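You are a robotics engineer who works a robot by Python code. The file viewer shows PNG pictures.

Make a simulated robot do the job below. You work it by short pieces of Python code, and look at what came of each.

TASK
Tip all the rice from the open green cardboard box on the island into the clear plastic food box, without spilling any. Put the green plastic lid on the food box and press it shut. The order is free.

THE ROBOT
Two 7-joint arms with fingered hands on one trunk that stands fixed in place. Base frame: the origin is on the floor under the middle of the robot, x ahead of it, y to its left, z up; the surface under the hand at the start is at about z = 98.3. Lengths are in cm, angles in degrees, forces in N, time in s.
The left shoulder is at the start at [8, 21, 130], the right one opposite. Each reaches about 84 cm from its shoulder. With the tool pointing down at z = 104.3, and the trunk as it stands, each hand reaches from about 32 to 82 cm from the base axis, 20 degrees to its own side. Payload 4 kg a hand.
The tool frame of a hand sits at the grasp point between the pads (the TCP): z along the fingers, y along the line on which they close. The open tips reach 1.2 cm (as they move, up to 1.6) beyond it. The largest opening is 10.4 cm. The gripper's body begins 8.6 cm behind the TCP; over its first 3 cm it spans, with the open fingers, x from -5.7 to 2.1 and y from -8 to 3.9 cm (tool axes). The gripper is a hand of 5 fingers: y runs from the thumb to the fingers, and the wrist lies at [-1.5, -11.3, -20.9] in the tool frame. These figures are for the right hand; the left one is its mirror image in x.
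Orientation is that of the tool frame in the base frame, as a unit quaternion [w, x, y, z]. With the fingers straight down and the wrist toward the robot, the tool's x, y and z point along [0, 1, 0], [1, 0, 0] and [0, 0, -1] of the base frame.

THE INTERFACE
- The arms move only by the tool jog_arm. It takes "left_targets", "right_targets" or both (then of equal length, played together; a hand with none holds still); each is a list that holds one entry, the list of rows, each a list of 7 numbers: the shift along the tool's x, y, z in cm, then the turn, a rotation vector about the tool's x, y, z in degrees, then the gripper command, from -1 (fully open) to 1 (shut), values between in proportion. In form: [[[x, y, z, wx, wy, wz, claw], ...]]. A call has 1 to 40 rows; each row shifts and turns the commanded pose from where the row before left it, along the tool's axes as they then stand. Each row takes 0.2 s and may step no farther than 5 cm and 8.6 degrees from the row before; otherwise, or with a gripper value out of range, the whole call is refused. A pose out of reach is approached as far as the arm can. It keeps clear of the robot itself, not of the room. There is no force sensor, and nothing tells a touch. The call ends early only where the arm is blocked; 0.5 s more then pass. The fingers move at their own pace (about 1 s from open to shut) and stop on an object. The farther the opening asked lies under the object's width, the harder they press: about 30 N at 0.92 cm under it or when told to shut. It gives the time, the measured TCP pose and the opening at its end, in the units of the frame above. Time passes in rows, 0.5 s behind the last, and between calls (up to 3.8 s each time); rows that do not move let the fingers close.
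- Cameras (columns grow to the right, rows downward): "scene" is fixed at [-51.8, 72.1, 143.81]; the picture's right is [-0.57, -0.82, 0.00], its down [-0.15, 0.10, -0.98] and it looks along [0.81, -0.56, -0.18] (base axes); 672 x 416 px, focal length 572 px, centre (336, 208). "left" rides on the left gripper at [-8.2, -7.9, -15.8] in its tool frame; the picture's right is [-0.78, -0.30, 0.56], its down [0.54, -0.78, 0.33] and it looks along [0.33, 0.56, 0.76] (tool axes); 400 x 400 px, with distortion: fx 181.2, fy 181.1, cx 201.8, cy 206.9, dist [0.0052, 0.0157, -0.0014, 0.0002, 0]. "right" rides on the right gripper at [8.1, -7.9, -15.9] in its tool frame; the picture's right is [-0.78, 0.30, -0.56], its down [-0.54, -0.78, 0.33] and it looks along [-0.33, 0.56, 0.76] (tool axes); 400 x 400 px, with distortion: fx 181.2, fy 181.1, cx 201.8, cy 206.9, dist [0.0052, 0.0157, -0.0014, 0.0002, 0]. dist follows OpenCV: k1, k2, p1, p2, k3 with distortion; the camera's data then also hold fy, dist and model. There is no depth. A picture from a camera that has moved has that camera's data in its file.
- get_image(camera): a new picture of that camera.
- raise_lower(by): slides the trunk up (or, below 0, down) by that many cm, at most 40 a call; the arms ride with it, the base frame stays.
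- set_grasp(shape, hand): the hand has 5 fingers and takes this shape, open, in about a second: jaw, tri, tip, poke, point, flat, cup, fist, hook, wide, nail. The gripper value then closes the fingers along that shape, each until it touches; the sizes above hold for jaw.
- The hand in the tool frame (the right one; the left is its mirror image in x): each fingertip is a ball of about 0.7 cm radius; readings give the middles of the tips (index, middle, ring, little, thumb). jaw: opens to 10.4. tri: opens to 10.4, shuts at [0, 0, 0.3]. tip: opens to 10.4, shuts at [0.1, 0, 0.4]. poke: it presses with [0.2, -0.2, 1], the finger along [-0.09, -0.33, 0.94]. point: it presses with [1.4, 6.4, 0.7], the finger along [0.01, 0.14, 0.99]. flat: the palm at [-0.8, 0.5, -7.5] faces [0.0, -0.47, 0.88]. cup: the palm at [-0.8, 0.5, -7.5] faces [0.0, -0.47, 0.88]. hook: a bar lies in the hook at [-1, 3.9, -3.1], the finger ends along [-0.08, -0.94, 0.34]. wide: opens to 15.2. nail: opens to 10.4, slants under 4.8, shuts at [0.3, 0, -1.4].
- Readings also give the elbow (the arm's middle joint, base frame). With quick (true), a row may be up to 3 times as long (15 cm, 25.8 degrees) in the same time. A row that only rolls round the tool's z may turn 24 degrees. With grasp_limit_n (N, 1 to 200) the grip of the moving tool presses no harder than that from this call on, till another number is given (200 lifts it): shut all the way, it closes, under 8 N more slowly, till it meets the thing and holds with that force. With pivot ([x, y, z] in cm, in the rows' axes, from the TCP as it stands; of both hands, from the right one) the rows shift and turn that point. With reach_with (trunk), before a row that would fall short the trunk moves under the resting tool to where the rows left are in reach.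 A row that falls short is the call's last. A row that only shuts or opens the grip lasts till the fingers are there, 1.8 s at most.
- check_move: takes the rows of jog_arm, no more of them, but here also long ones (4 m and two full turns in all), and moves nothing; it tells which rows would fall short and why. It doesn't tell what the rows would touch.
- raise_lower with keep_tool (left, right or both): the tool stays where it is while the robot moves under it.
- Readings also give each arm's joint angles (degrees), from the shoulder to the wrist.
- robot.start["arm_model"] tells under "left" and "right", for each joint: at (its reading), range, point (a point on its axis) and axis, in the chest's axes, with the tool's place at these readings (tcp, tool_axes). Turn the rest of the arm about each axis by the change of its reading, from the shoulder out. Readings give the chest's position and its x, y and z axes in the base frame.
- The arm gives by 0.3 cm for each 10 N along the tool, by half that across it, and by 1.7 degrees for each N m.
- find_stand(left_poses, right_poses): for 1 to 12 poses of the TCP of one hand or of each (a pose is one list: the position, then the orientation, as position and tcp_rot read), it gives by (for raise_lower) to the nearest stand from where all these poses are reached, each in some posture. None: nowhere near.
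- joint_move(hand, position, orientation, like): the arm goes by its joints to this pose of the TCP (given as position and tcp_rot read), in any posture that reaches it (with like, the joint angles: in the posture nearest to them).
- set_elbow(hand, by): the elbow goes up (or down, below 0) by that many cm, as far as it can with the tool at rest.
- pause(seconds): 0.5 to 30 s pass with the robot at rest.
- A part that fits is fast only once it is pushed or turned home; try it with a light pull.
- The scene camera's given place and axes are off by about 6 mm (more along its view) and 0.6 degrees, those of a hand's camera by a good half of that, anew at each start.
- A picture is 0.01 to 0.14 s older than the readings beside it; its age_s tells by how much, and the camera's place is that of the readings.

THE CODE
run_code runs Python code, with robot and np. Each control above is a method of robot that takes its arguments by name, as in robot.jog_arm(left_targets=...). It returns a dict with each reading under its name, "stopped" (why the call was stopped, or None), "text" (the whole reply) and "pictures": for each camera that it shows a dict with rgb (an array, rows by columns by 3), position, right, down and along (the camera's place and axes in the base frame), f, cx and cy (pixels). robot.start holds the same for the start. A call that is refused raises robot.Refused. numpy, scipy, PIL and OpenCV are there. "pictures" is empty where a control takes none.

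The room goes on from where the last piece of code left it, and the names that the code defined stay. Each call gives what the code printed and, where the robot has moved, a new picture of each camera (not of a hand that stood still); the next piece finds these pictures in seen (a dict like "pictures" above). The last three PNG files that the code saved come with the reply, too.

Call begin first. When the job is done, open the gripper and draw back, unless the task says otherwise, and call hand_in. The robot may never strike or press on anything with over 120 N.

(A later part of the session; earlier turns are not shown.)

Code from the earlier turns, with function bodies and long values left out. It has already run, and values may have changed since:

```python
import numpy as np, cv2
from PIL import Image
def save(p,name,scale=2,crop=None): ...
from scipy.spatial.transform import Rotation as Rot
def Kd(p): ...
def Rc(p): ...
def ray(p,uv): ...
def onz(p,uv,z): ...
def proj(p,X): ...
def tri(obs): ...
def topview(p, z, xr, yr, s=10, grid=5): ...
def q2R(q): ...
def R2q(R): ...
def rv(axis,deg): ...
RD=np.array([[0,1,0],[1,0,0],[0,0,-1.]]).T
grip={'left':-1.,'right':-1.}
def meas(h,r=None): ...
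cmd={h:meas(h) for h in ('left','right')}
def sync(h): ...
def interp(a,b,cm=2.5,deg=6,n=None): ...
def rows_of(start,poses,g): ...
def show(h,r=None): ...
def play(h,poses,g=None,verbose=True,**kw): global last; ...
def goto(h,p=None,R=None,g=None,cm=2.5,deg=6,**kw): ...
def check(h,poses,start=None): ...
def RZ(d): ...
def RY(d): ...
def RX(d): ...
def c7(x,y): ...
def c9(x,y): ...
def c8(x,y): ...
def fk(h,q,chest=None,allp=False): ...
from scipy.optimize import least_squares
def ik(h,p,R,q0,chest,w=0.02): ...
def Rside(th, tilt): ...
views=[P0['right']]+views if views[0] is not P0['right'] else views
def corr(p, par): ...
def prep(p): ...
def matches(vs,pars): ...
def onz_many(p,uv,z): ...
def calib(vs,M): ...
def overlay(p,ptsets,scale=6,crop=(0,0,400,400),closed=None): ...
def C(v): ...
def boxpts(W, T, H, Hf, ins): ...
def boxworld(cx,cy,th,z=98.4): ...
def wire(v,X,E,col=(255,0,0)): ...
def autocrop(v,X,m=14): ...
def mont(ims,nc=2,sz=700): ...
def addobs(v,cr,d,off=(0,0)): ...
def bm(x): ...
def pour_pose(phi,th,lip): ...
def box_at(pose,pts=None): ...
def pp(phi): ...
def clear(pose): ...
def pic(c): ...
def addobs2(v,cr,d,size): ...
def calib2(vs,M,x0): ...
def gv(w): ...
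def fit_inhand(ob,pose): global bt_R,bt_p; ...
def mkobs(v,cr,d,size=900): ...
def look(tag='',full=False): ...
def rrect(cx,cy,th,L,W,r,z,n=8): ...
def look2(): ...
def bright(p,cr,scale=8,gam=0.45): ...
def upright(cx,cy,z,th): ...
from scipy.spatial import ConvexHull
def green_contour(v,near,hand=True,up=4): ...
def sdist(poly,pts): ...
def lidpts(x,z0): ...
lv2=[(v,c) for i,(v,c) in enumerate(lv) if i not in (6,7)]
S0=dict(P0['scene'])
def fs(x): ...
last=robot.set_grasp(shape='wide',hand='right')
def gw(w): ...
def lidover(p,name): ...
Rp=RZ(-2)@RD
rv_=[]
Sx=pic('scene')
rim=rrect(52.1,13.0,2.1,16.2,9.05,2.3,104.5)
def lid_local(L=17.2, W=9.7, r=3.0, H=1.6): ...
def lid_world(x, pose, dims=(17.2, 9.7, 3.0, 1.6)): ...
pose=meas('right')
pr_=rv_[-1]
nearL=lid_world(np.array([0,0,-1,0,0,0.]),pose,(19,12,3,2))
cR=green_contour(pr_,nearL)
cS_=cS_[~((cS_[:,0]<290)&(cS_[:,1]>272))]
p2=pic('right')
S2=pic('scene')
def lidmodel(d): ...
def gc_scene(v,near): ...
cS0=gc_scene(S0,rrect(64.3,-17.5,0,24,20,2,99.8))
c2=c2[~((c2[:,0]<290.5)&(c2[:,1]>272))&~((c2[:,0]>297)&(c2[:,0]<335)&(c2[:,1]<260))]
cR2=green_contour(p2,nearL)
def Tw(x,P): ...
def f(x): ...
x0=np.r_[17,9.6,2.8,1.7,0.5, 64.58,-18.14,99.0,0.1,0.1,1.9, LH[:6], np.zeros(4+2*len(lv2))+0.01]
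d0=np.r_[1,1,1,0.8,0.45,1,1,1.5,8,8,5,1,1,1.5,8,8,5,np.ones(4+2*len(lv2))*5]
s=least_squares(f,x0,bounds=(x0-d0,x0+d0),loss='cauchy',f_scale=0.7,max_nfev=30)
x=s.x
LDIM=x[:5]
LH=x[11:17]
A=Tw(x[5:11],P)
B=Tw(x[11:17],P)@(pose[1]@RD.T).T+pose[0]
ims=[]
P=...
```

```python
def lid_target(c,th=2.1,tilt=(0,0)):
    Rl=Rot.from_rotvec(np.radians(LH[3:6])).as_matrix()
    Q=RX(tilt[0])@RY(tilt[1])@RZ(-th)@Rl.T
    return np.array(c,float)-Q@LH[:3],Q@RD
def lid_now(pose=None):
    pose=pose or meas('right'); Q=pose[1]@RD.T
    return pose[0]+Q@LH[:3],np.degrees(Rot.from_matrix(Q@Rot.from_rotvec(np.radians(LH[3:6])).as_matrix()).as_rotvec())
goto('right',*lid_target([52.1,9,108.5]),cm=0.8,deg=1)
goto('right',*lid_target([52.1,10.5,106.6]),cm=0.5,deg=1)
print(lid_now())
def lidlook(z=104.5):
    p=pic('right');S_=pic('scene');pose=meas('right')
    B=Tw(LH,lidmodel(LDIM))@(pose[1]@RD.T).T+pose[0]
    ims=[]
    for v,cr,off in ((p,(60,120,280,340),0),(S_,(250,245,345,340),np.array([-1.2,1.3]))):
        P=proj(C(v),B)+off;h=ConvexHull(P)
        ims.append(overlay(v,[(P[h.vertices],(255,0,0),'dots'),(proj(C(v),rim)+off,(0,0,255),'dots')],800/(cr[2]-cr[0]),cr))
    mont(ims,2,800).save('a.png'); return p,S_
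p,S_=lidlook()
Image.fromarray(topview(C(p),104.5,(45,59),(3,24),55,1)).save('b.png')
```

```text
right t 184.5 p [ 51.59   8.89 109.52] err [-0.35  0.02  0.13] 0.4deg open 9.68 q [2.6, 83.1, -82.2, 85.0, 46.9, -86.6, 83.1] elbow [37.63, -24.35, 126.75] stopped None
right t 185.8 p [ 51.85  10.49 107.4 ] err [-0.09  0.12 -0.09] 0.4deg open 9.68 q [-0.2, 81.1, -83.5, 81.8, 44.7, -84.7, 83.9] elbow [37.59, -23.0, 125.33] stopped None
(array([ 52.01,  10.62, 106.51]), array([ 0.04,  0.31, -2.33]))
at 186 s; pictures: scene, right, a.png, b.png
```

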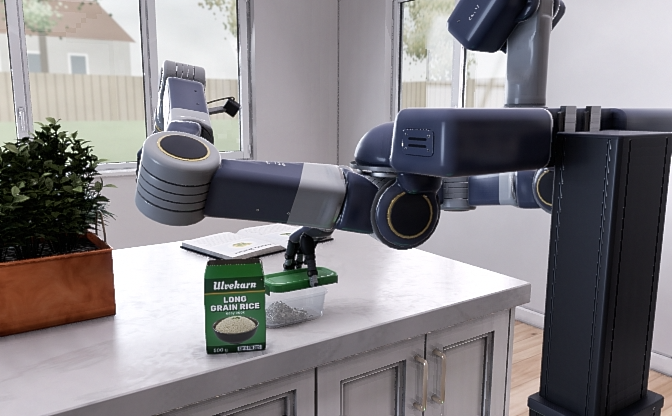

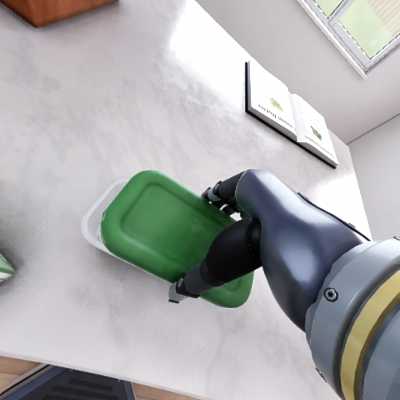

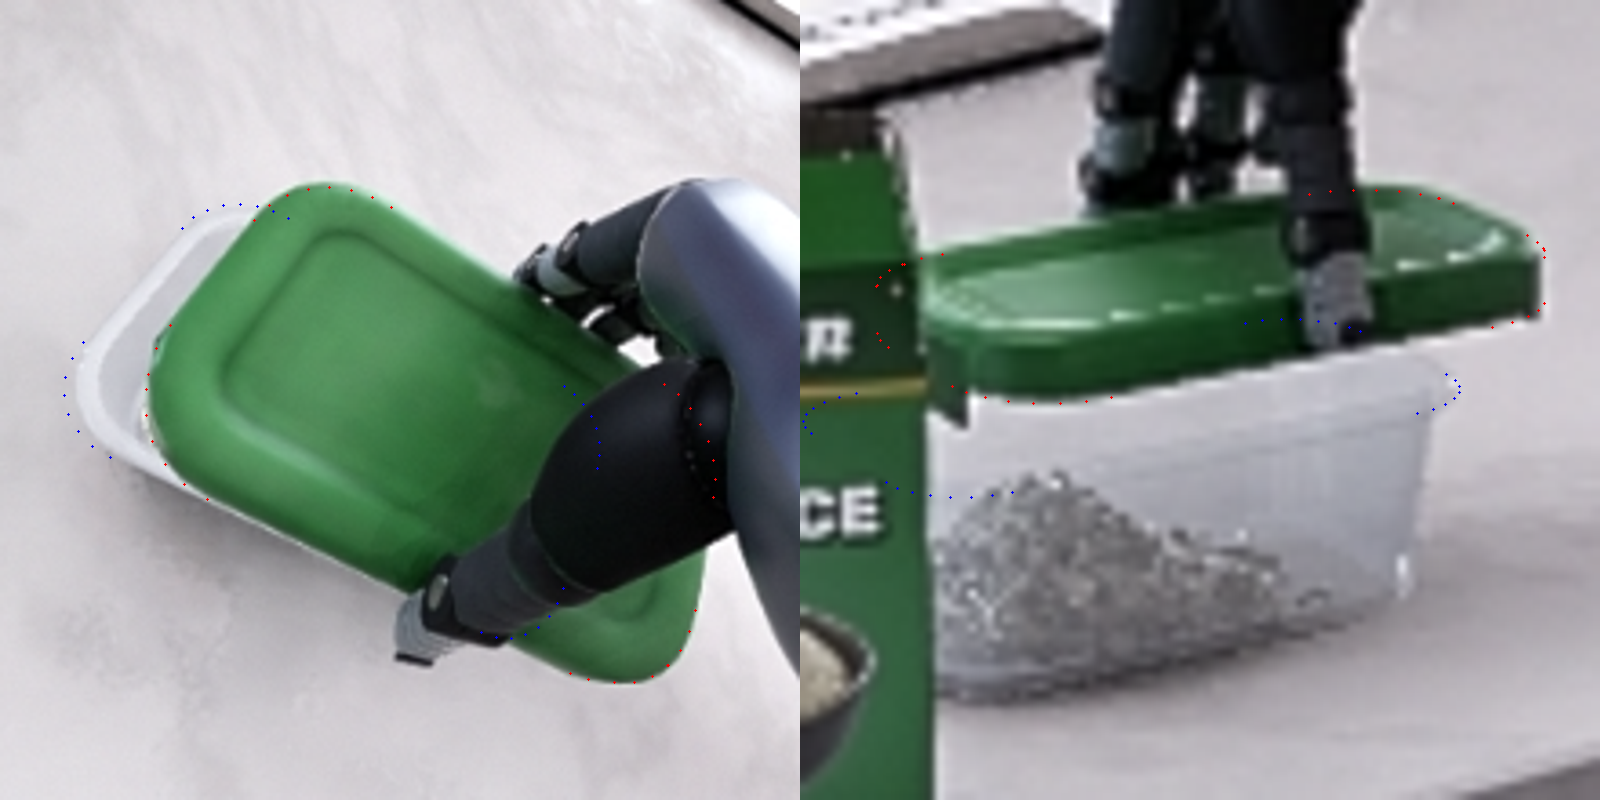

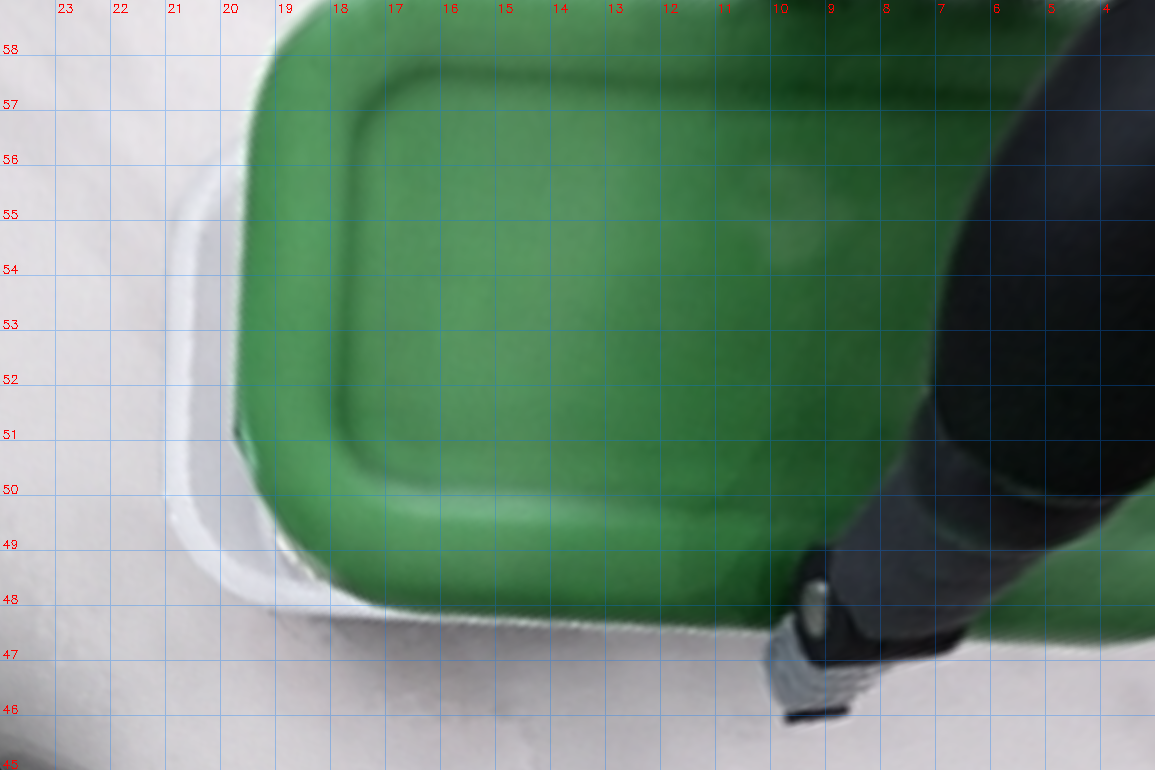

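```python
goto('right',cmd['right'][0]+[0.08,2.28,0],cm=0.5)
print(lid_now())
goto('right',cmd['right'][0]+[0,0,-0.8],cm=0.3)
print(lid_now())
p,S_=lidlook()
save(S_,'b.png',14,(255,260,340,335))
```

```text
right t 189.4 p [ 51.99  12.52 107.36] err [-0.03 -0.13 -0.13] 0.3deg open 9.72 q [-4.3, 81.2, -82.9, 77.7, 44.3, -84.5, 84.0] elbow [37.66, -20.93, 125.71] stopped None
(array([ 52.15,  12.65, 106.47]), array([ 0.04,  0.15, -2.34]))
right t 190.3 p [ 51.97  12.65 106.81] err [-0.05  0.    0.12] 0.4deg open 9.72 q [-4.3, 80.4, -83.3, 77.6, 43.6, -84.0, 84.2] elbow [37.59, -20.95, 125.11] stopped None
(array([ 52.13,  12.78, 105.92]), array([ 0.04,  0.31, -2.33]))
at 190 s; pictures: scene, right, a.png, b.png
```

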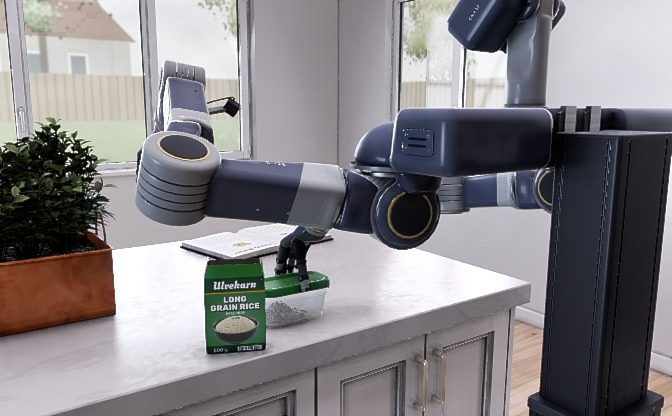

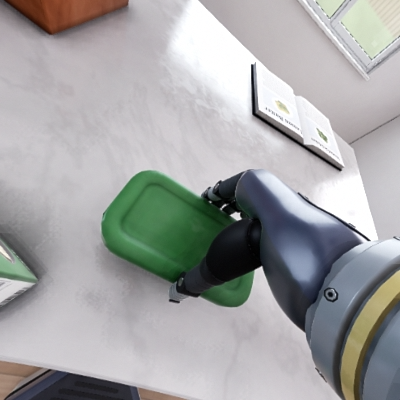

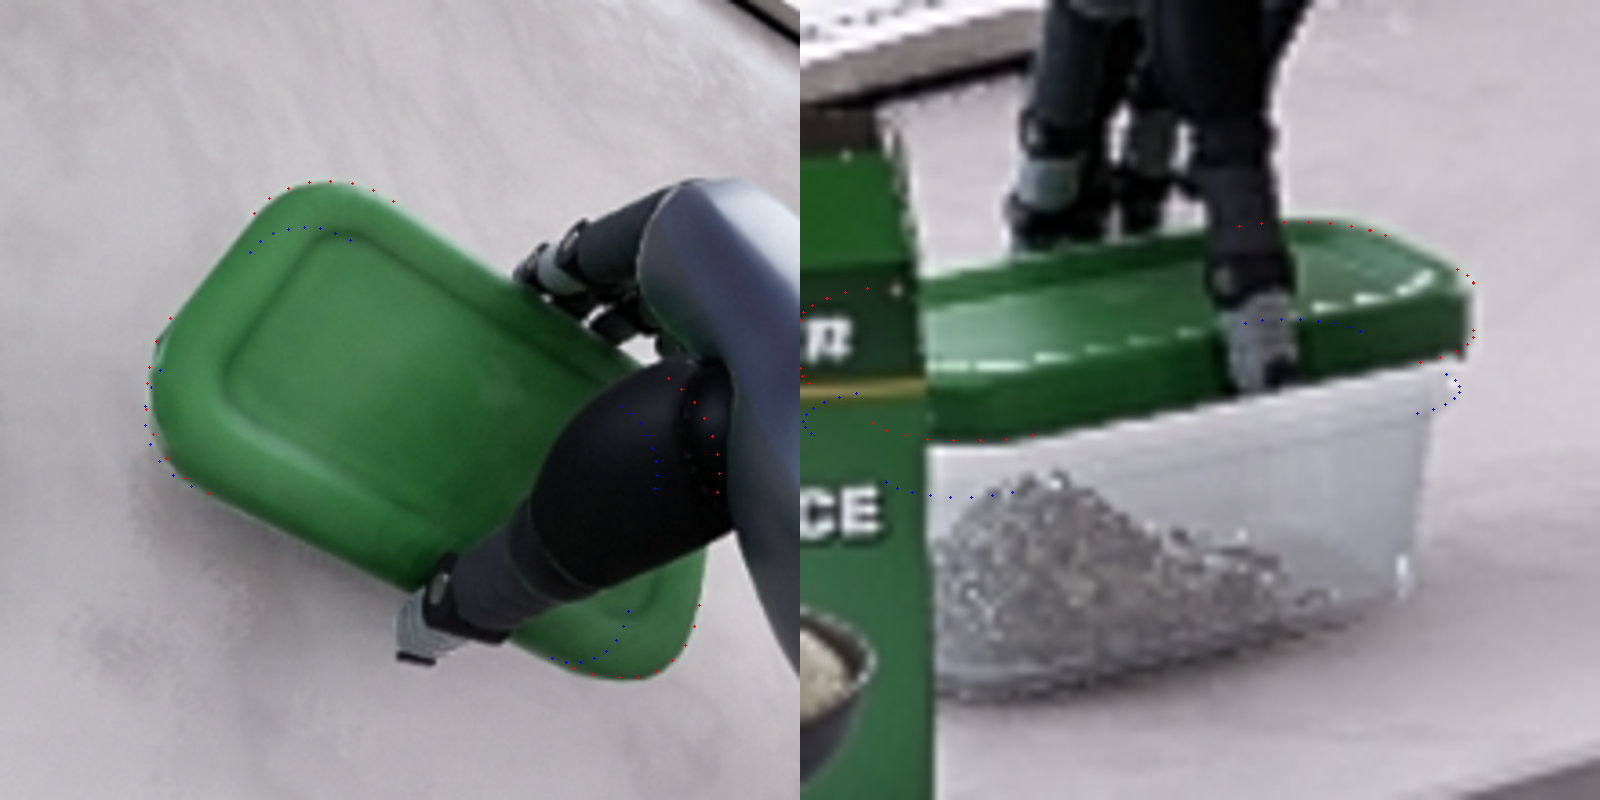

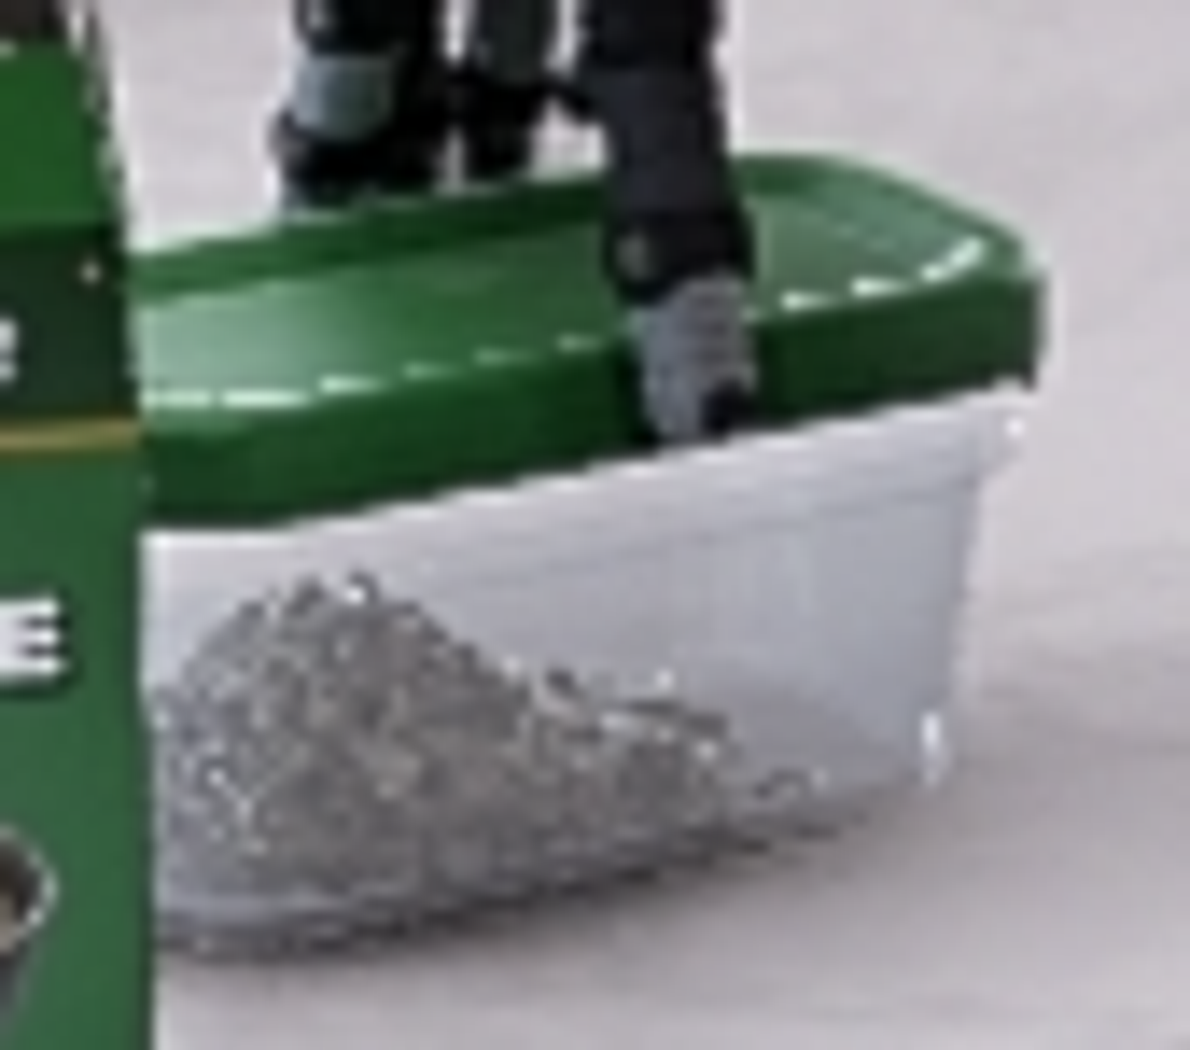

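```python
goto('right',cmd['right'][0]+[0,0.08,0],verbose=False)
ref=p; seq=[]
def gshift(a,b):
    ga=a['rgb'].astype(np.float32);gb=b['rgb'].astype(np.float32)
    fa=ga[...,1]-0.5*(ga[...,0]+ga[...,2]);fb=gb[...,1]-0.5*(gb[...,0]+gb[...,2]);out=[]
    for (x0,y0,x1,y1) in ((125,160,175,195),(92,215,130,265),(222,280,262,315)):
        A=np.clip(fa[y0:y1,x0:x1],0,30);B=np.clip(fb[y0:y1,x0:x1],0,30)
        try:
            w=np.eye(2,3,dtype=np.float32);cv2.findTransformECC(A,B,w,cv2.MOTION_TRANSLATION);out.append(w[:,2].round(1))
        except Exception as e: out.append(None)
    return out
for i in range(5):
    goto('right',cmd['right'][0]+[0,0,-0.35],verbose=False)
    p=pic('right');S_=pic('scene');seq.append(S_)
    print(i,'lid',*lid_now(),'err',meas('right')[0]-cmd['right'][0],last['right_opening'],gshift(ref,p))
mont([overlay(s_,[],6,(255,260,340,335)) for s_ in seq]+[overlay(p,[],3,(60,120,280,340))],3,520).save('a.png')
```

```text
0 lid [ 52.03  12.79 105.56] [ 0.04  0.15 -2.34] err [-0.15 -0.07  0.11] 9.72 [array([ 0. , -0.1], dtype=float32), array([-0.1,  0.2], dtype=float32), array([0.1, 0.1], dtype=float32)]
1 lid [ 52.05  12.78 105.22] [ 0.04  0.15 -2.34] err [-0.13 -0.08  0.12] 9.72 [array([-0., -0.], dtype=float32), array([0., 0.], dtype=float32), array([0. , 0.1], dtype=float32)]
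2 lid [ 52.16  12.84 104.86] [ 0.04  0.15 -2.34] err [-0.02 -0.02  0.11] 9.72 [array([-0. , -0.4], dtype=float32), array([-0. , -0.2], dtype=float32), array([-0.3,  0. ], dtype=float32)]
3 lid [ 52.15  12.73 104.4 ] [ 0.04  0.15 -2.26] err [-0.03 -0.13 -0.  ] 9.72 [array([ 0.1, -1.2], dtype=float32), array([-0.1, -0.6], dtype=float32), array([-1.3,  0.1], dtype=float32)]
4 lid [ 52.02  12.84 104.11] [ 0.04  0.31 -2.25] err [-0.16 -0.02  0.06] 9.72 [array([-0. , -0.8], dtype=float32), array([-0.1, -0.1], dtype=float32), array([-0.9,  0.1], dtype=float32)]
at 196 s; pictures: scene, right, a.png
```

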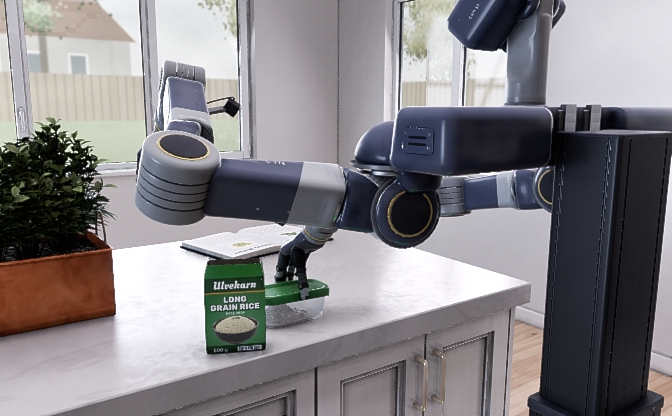

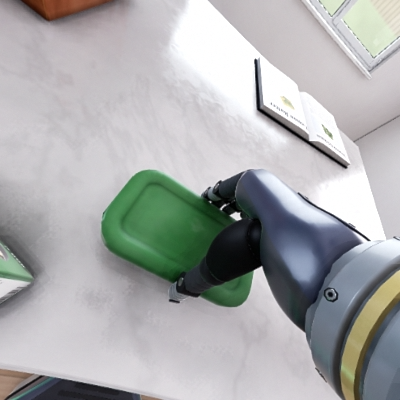

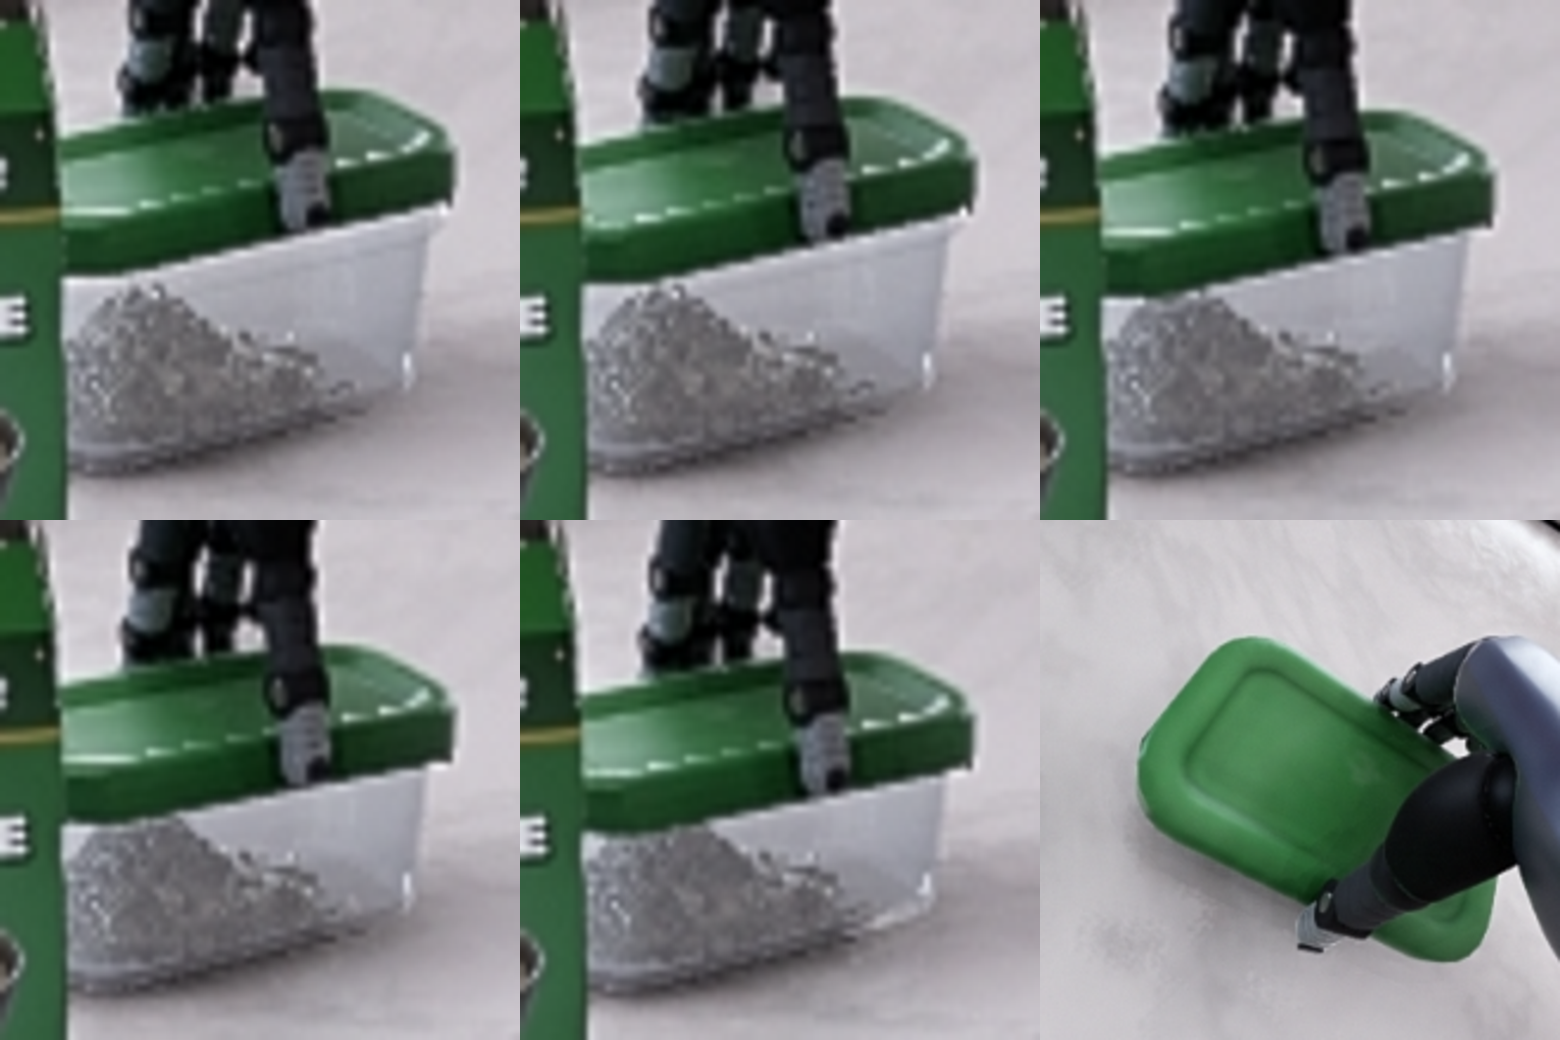

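```python
seq=[]
for i in range(5):
    goto('right',cmd['right'][0]+[0,0,-0.25],verbose=False)
    p=pic('right');S_=pic('scene');seq.append(S_)
    e=meas('right')[0]-cmd['right'][0]; gs=gshift(ref,p)
    print(i,'lid',*lid_now(),'err',e,last['right_opening'],gs,last['right_fingertips'])
    if e[2]>0.4 or any(g is None or np.abs(g).max()>3.5 for g in gs): break
mont([overlay(s_,[],6,(255,260,340,335)) for s_ in seq]+[overlay(p,[],3,(60,120,280,340))],3,520).save('a.png')
```

```text
0 lid [ 52.21  12.86 103.9 ] [-0.04  0.07 -2.26] err [0.03 0.   0.1 ] 9.72 [array([ 0. , -0.4], dtype=float32), array([-0.1,  0.2], dtype=float32), array([0. , 0.1], dtype=float32)] [[0.59, 5.58, 0.42], [-1.09, 5.41, 0.39], [-2.66, 5.35, 0.06], [-4.25, 5.16, -1.72], [-0.02, -5.61, 0.26]]
1 lid [ 52.23  12.9  103.85] [ 0.21 -0.18 -2.2 ] err [0.05 0.03 0.3 ] 9.69 [array([ 0.2, -0.1], dtype=float32), array([0.1, 0.4], dtype=float32), array([ 0.4, -0.1], dtype=float32)] [[0.59, 5.58, 0.42], [-1.09, 5.41, 0.39], [-2.66, 5.35, 0.06], [-4.25, 5.16, -1.72], [-0.02, -5.61, 0.26]]
2 lid [ 52.22  12.94 103.71] [ 0.13 -0.26 -2.2 ] err [0.03 0.08 0.41] 9.7 [array([ 0.4, -0.2], dtype=float32), array([0.3, 0.6], dtype=float32), array([0.9, 0. ], dtype=float32)] [[0.59, 5.58, 0.42], [-1.09, 5.41, 0.39], [-2.66, 5.35, 0.06], [-4.25, 5.16, -1.72], [-0.02, -5.61, 0.26]]
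at 200 s; pictures: scene, right, a.png
```

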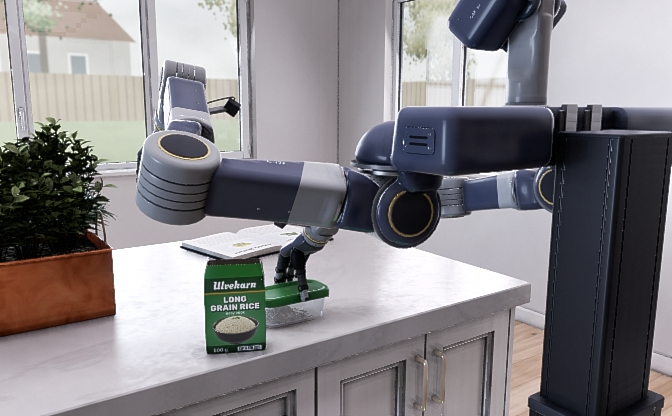

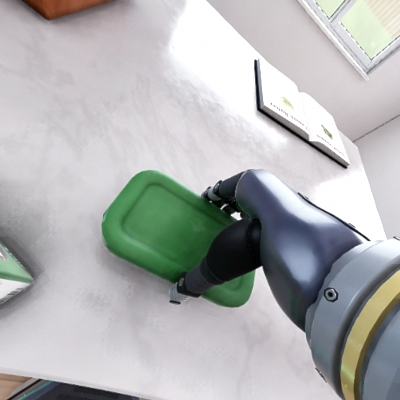

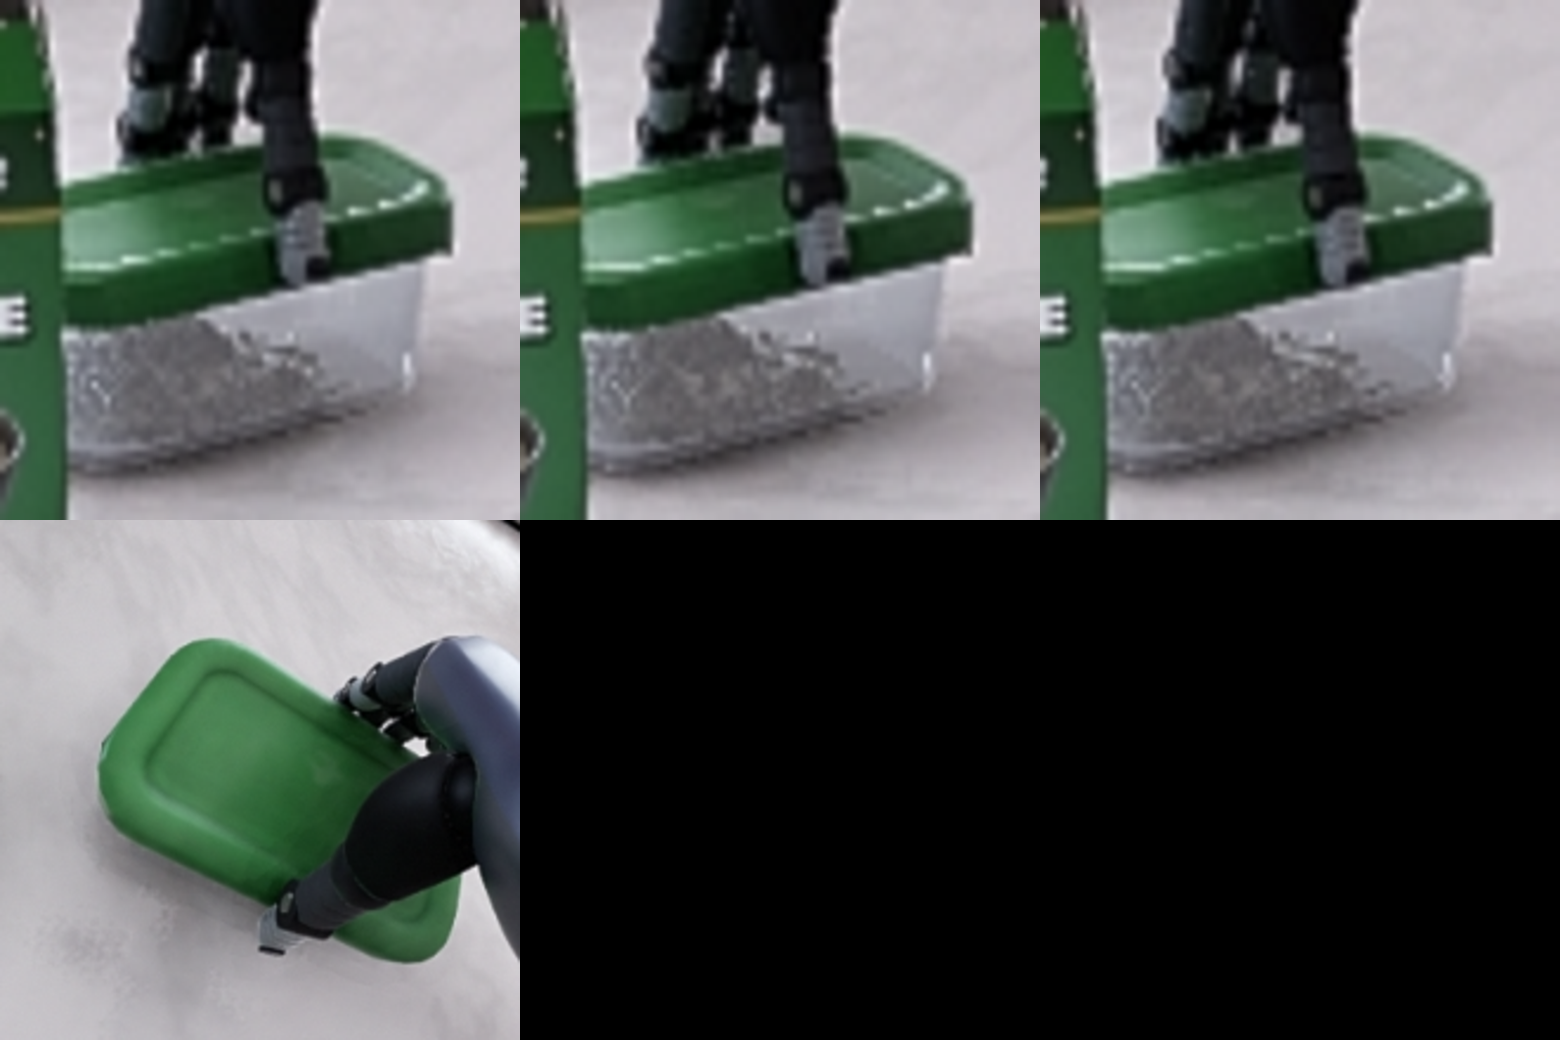

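```python
goto('right',cmd['right'][0]+[0,0,0.3],verbose=False)
play('right',[cmd['right']]*4,g=[gw(w) for w in (9.6,10.3,11.2,12.2)])
goto('right',cmd['right'][0]+[0,0,6],cm=1)
goto('right',[52.1,8,114],Rp,cm=1.5,deg=2)
pA=pic('right');SA=pic('scene')
save(SA,'b.png',14,(255,260,340,335))
Image.fromarray(topview(C(pA),104.8,(45,59),(3,24),55,1)).save('a.png')
```

```text
right t 204.5 p [ 51.86  12.88 104.51] err [-0.16  0.15  0.02] 0.2deg open 12.34 q [-4.6, 78.1, -85.3, 76.6, 41.6, -81.7, 85.5] elbow [37.39, -20.75, 124.11] stopped None
right t 206.2 p [ 51.81  12.77 110.38] err [-0.21  0.04 -0.11] 0.2deg open 12.36 q [-4.8, 84.6, -80.6, 78.0, 47.1, -87.5, 82.8] elbow [37.93, -20.43, 126.95] stopped None
right t 207.4 p [ 51.67   7.9  114.09] err [-0.43 -0.1   0.09] 0.3deg open 12.36 q [-0.1, 88.1, -78.9, 82.7, 49.5, -94.8, 79.4] elbow [37.89, -22.89, 129.46] stopped None
at 208 s; pictures: scene, right, b.png, a.png
```

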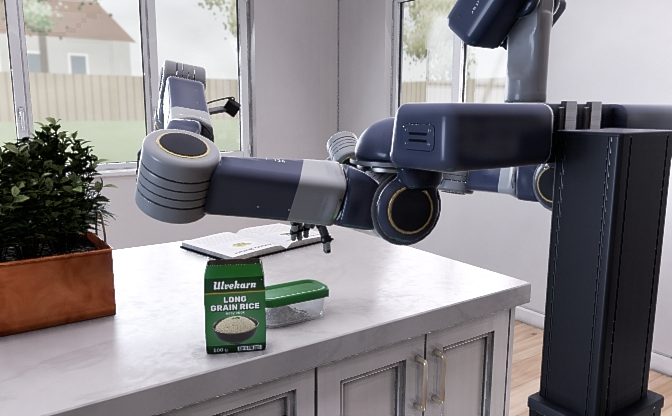

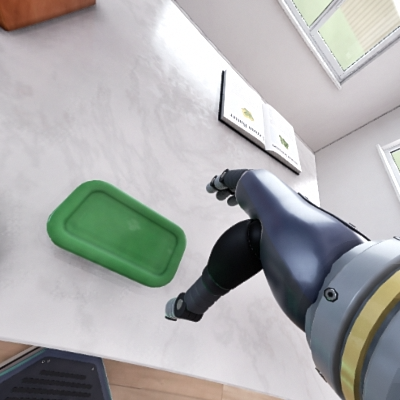

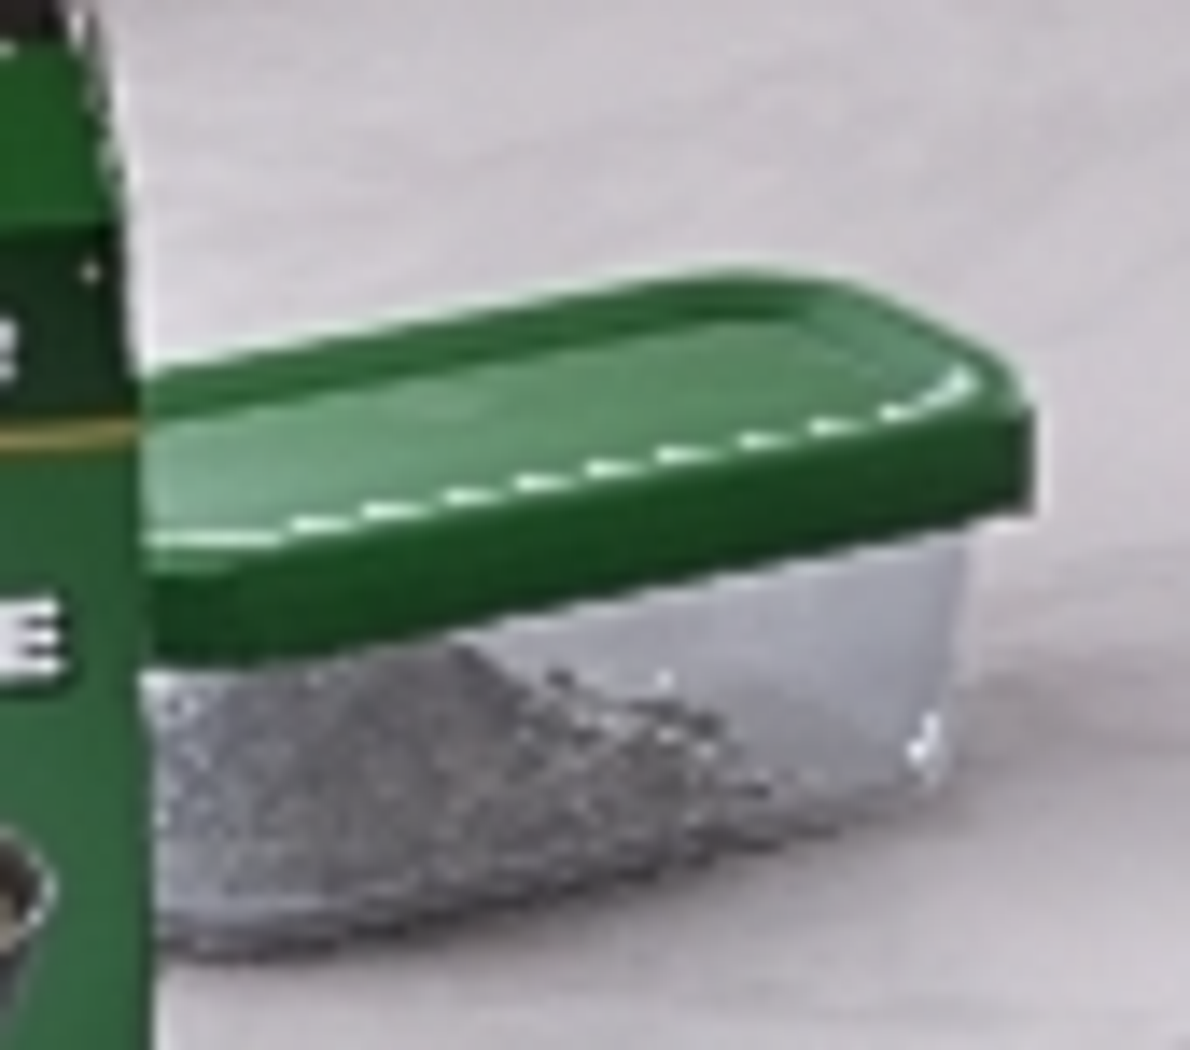

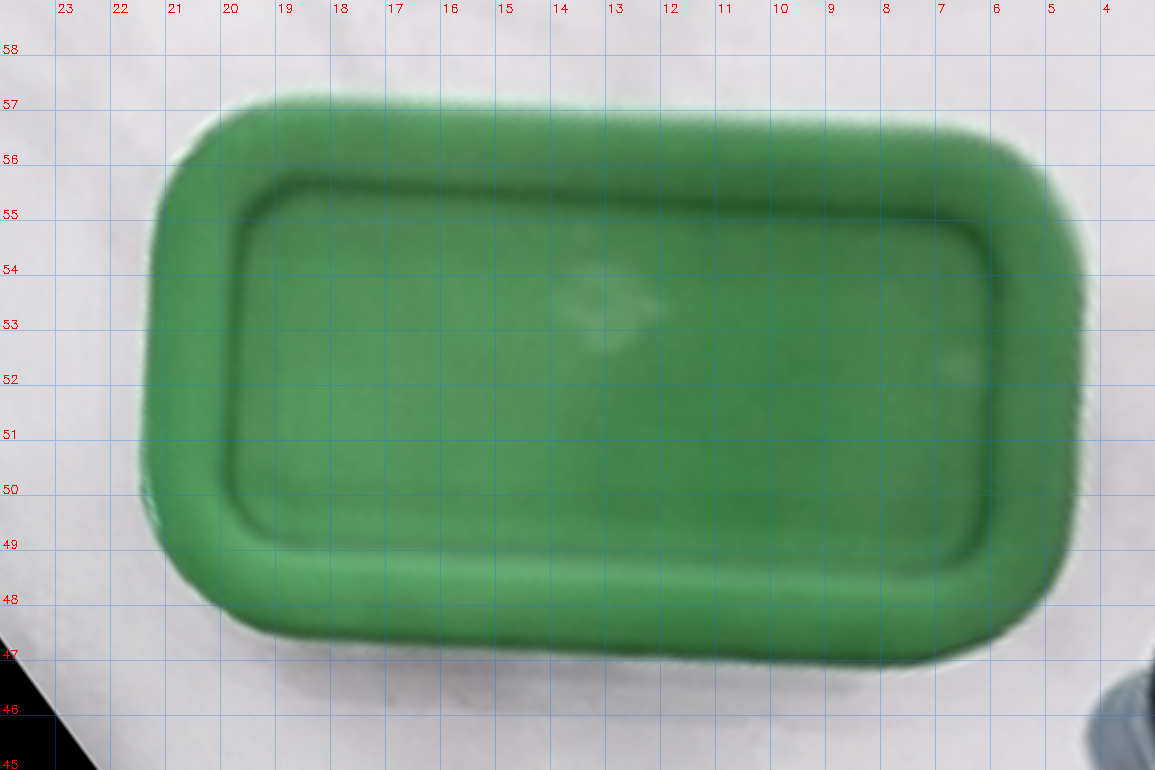

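```python
last=robot.set_grasp(shape='jaw',hand='right');grip['right']=-1
play('right',[cmd['right']]*2,g=1.0,grasp_limit_n=200)
print(last['right_fingertips'])
goto('right',[52.15,13.0,108],Rp,cm=1.5)
goto('right',[52.15,13.0,106.6],Rp,cm=0.5)
def lid_edge(S_):
    # sub-pixel height of lid's lower and upper edge in scene columns
    g=S_['rgb'].astype(float)[...,0]; out=[]
    for c0,c1 in ((272,280),(296,302),(314,321)):
        col=g[270:315,c0:c1].mean(1); i=len(col)-1
        j=np.where(col<60)[0]
        if len(j)==0: out.append(np.nan);continue
        j=j.max(); lo=col[j-1:j+1].min(); hi=col[j+2:j+4].mean(); 
        out.append(270+j-1+np.clip((hi-col[j-1:j+3])/(hi-lo),0,1).sum())
    return np.array(out)
print('before',lid_edge(SA))
def press(maxdef=1.3,step=0.3,n=14):
    for i in range(n):
        ok=goto('right',cmd['right'][0]+[0,0,-step],verbose=False)
        m=meas('right')[0]; e=m-cmd['right'][0]; S_=pic('scene')
        print('cmd %.2f meas'%cmd['right'][0][2],m,'err',e,'tipz',np.array(last['right_fingertips'])[[0,1,4],2],'edge',lid_edge(S_))
        if not ok or e[2]>maxdef: break
    return S_
S_=press(1.0)
save(S_,'b.png',14,(255,260,340,335))
```

```text
right t 214.7 p [ 51.68   8.08 114.27] err [-0.42  0.08  0.27] 0.3deg open 0.0 q [-0.2, 88.1, -79.0, 82.6, 49.5, -94.8, 79.3] elbow [37.89, -22.89, 129.46] stopped None
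[[0.51, 0.36, 0.31], [-1.06, 0.17, 0.25], [-2.61, 0.36, -0.02], [-4.22, 0.65, -1.22], [-0.16, -0.19, 0.13]]
right t 216.4 p [ 52.1   12.96 108.03] err [-0.05 -0.04  0.03] 0.2deg open 0.0 q [-9.4, 82.6, -82.4, 72.6, 44.0, -89.6, 81.7] elbow [37.69, -17.99, 126.0] stopped None
right t 217.6 p [ 51.91  13.   106.7 ] err [-0.24  0.    0.1 ] 0.3deg open 0.0 q [-9.1, 82.3, -84.3, 72.8, 44.2, -88.3, 83.0] elbow [37.58, -18.24, 125.73] stopped None
before [307.22 302.56 298.86]
cmd 106.30 meas [ 52.12  12.94 106.36] err [-0.03 -0.06  0.06] tipz [ 0.13  0.32 -0.3 ] edge [307.2  302.54 298.78]
cmd 106.00 meas [ 52.07  13.01 106.05] err [-0.08  0.01  0.05] tipz [ 0.13  0.32 -0.3 ] edge [307.2  302.55 298.79]
cmd 105.70 meas [ 52.08  13.07 105.72] err [-0.07  0.07  0.02] tipz [ 0.13  0.32 -0.3 ] edge [307.19 302.54 298.79]
cmd 105.40 meas [ 52.06  13.05 105.68] err [-0.09  0.05  0.28] tipz [ 0.13  0.32 -0.22] edge [307.27 302.59 298.93]
cmd 105.10 meas [ 52.12  12.96 105.71] err [-0.03 -0.04  0.61] tipz [ 0.13  0.32 -0.22] edge [307.28 302.6  298.94]
cmd 104.80 meas [ 52.25  12.84 105.67] err [ 0.1  -0.16  0.87] tipz [ 0.13  0.31 -0.35] edge [307.26 302.61 298.94]
cmd 104.50 meas [ 52.29  12.85 105.65] err [ 0.14 -0.15  1.15] tipz [ 0.13  0.21 -0.35] edge [307.21 302.61 298.94]
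at 221 s; pictures: scene, right, b.png
```

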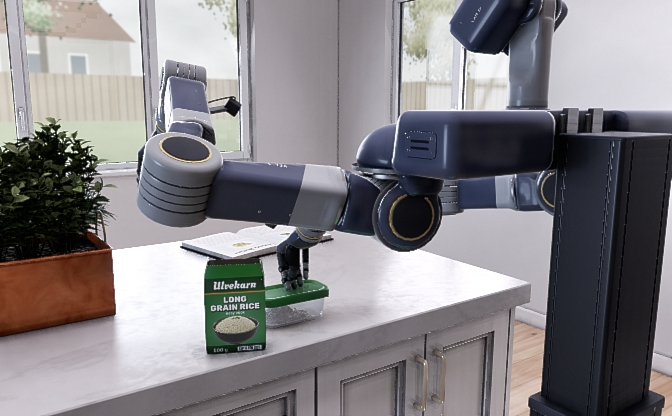

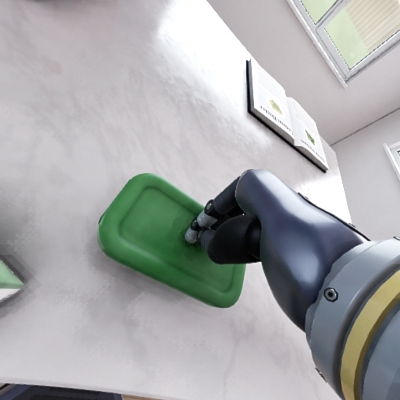

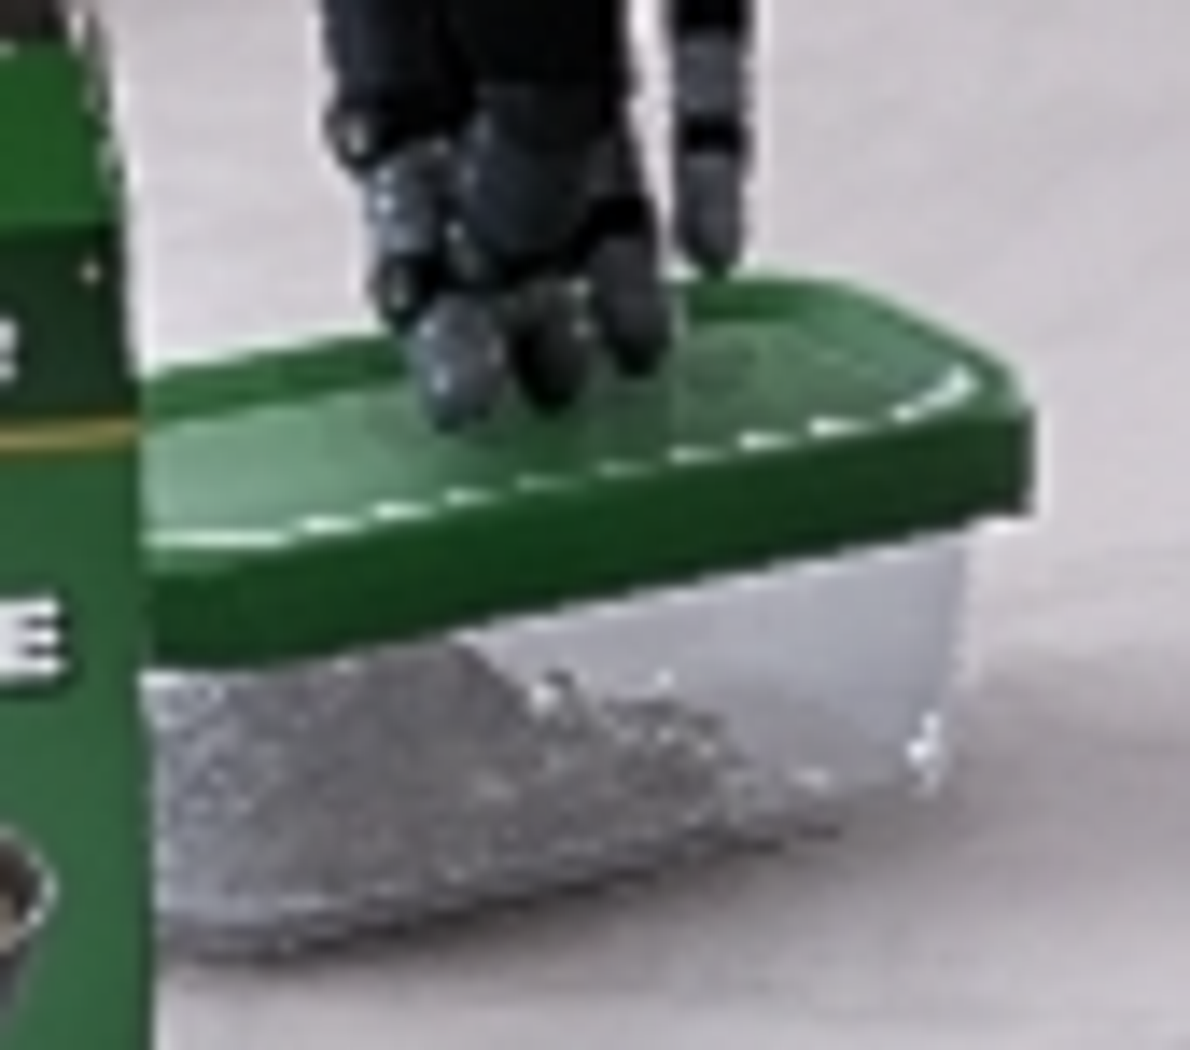

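```python
S_=press(1.55,0.25,3)
robot.pause(seconds=0.7)
goto('right',[52.15,13.0,107.5],Rp,cm=0.7)
print('free',lid_edge(pic('scene')))
for yy in (17.3,9.4):
    xx=52.15+(yy-13)*0.037
    goto('right',[xx,yy,107.5],Rp,cm=1.2,verbose=False)
    goto('right',[xx,yy,105.9],Rp,cm=0.5,verbose=False)
    print('at',yy); S_=press(1.05,0.3,6)
    goto('right',[xx,yy,107.5],Rp,cm=0.7,verbose=False)
    print('free',lid_edge(pic('scene')))
goto('right',[52.15,13.0,110],Rp,cm=1.2)
S_=pic('scene');save(S_,'b.png',14,(255,260,340,335))
```

```text
cmd 104.25 meas [ 52.28  12.85 105.65] err [ 0.13 -0.15  1.4 ] tipz [ 0.13  0.21 -0.35] edge [307.2  302.61 298.95]
cmd 104.00 meas [ 52.2   12.91 105.6 ] err [ 0.05 -0.09  1.6 ] tipz [ 0.11  0.21 -0.26] edge [307.19 302.61 298.95]
right t 226.5 p [ 52.08  12.97 107.65] err [-0.07 -0.03  0.15] 0.2deg open 0.0 q [-9.2, 83.0, -83.4, 72.7, 44.6, -89.0, 82.3] elbow [37.72, -18.31, 126.45] stopped None
free [307.23 302.61 298.94]
at 17.3
cmd 105.60 meas [ 52.06  17.38 105.77] err [-0.25  0.08  0.17] tipz [ 0.12  0.34 -0.26] edge [307.22 302.61 298.93]
cmd 105.30 meas [ 52.23  17.3  105.68] err [-0.08  0.    0.38] tipz [ 0.12  0.34 -0.26] edge [307.21 302.6  298.95]
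cmd 105.00 meas [ 52.25  17.3  105.66] err [-0.06  0.    0.66] tipz [ 0.12  0.34 -0.26] edge [307.17 302.6  298.94]
cmd 104.70 meas [ 52.25  17.3  105.64] err [-0.06  0.    0.94] tipz [ 0.12  0.22 -0.26] edge [307.23 302.6  298.94]
cmd 104.40 meas [ 52.18  17.39 105.55] err [-0.13  0.09  1.15] tipz [ 0.12  0.2  -0.26] edge [307.24 302.6  298.94]
free [307.22 302.6  298.93]
at 9.4
cmd 105.60 meas [ 51.79   9.55 105.73] err [-0.23  0.15  0.13] tipz [ 0.12  0.32 -0.26] edge [307.21 302.6  298.95]
cmd 105.30 meas [ 51.88   9.5  105.74] err [-0.14  0.1   0.44] tipz [ 0.12  0.32 -0.26] edge [307.24 302.61 298.96]
cmd 105.00 meas [ 51.9    9.5  105.71] err [-0.12  0.1   0.71] tipz [ 0.12  0.32 -0.26] edge [307.23 302.62 298.96]
cmd 104.70 meas [ 52.05   9.41 105.63] err [0.03 0.01 0.93] tipz [ 0.12  0.26 -0.26] edge [307.25 302.62 298.97]
cmd 104.40 meas [ 52.07   9.41 105.62] err [0.05 0.01 1.22] tipz [ 0.12  0.26 -0.26] edge [307.22 302.61 298.96]
free [307.21 302.62 298.97]
right t 240.9 p [ 52.07  13.07 110.26] err [-0.08  0.07  0.26] 0.3deg open 0.0 q [-9.5, 84.8, -81.0, 72.8, 45.6, -91.5, 80.7] elbow [37.74, -17.95, 127.09] stopped None
at 241 s; pictures: scene, right, b.png
```

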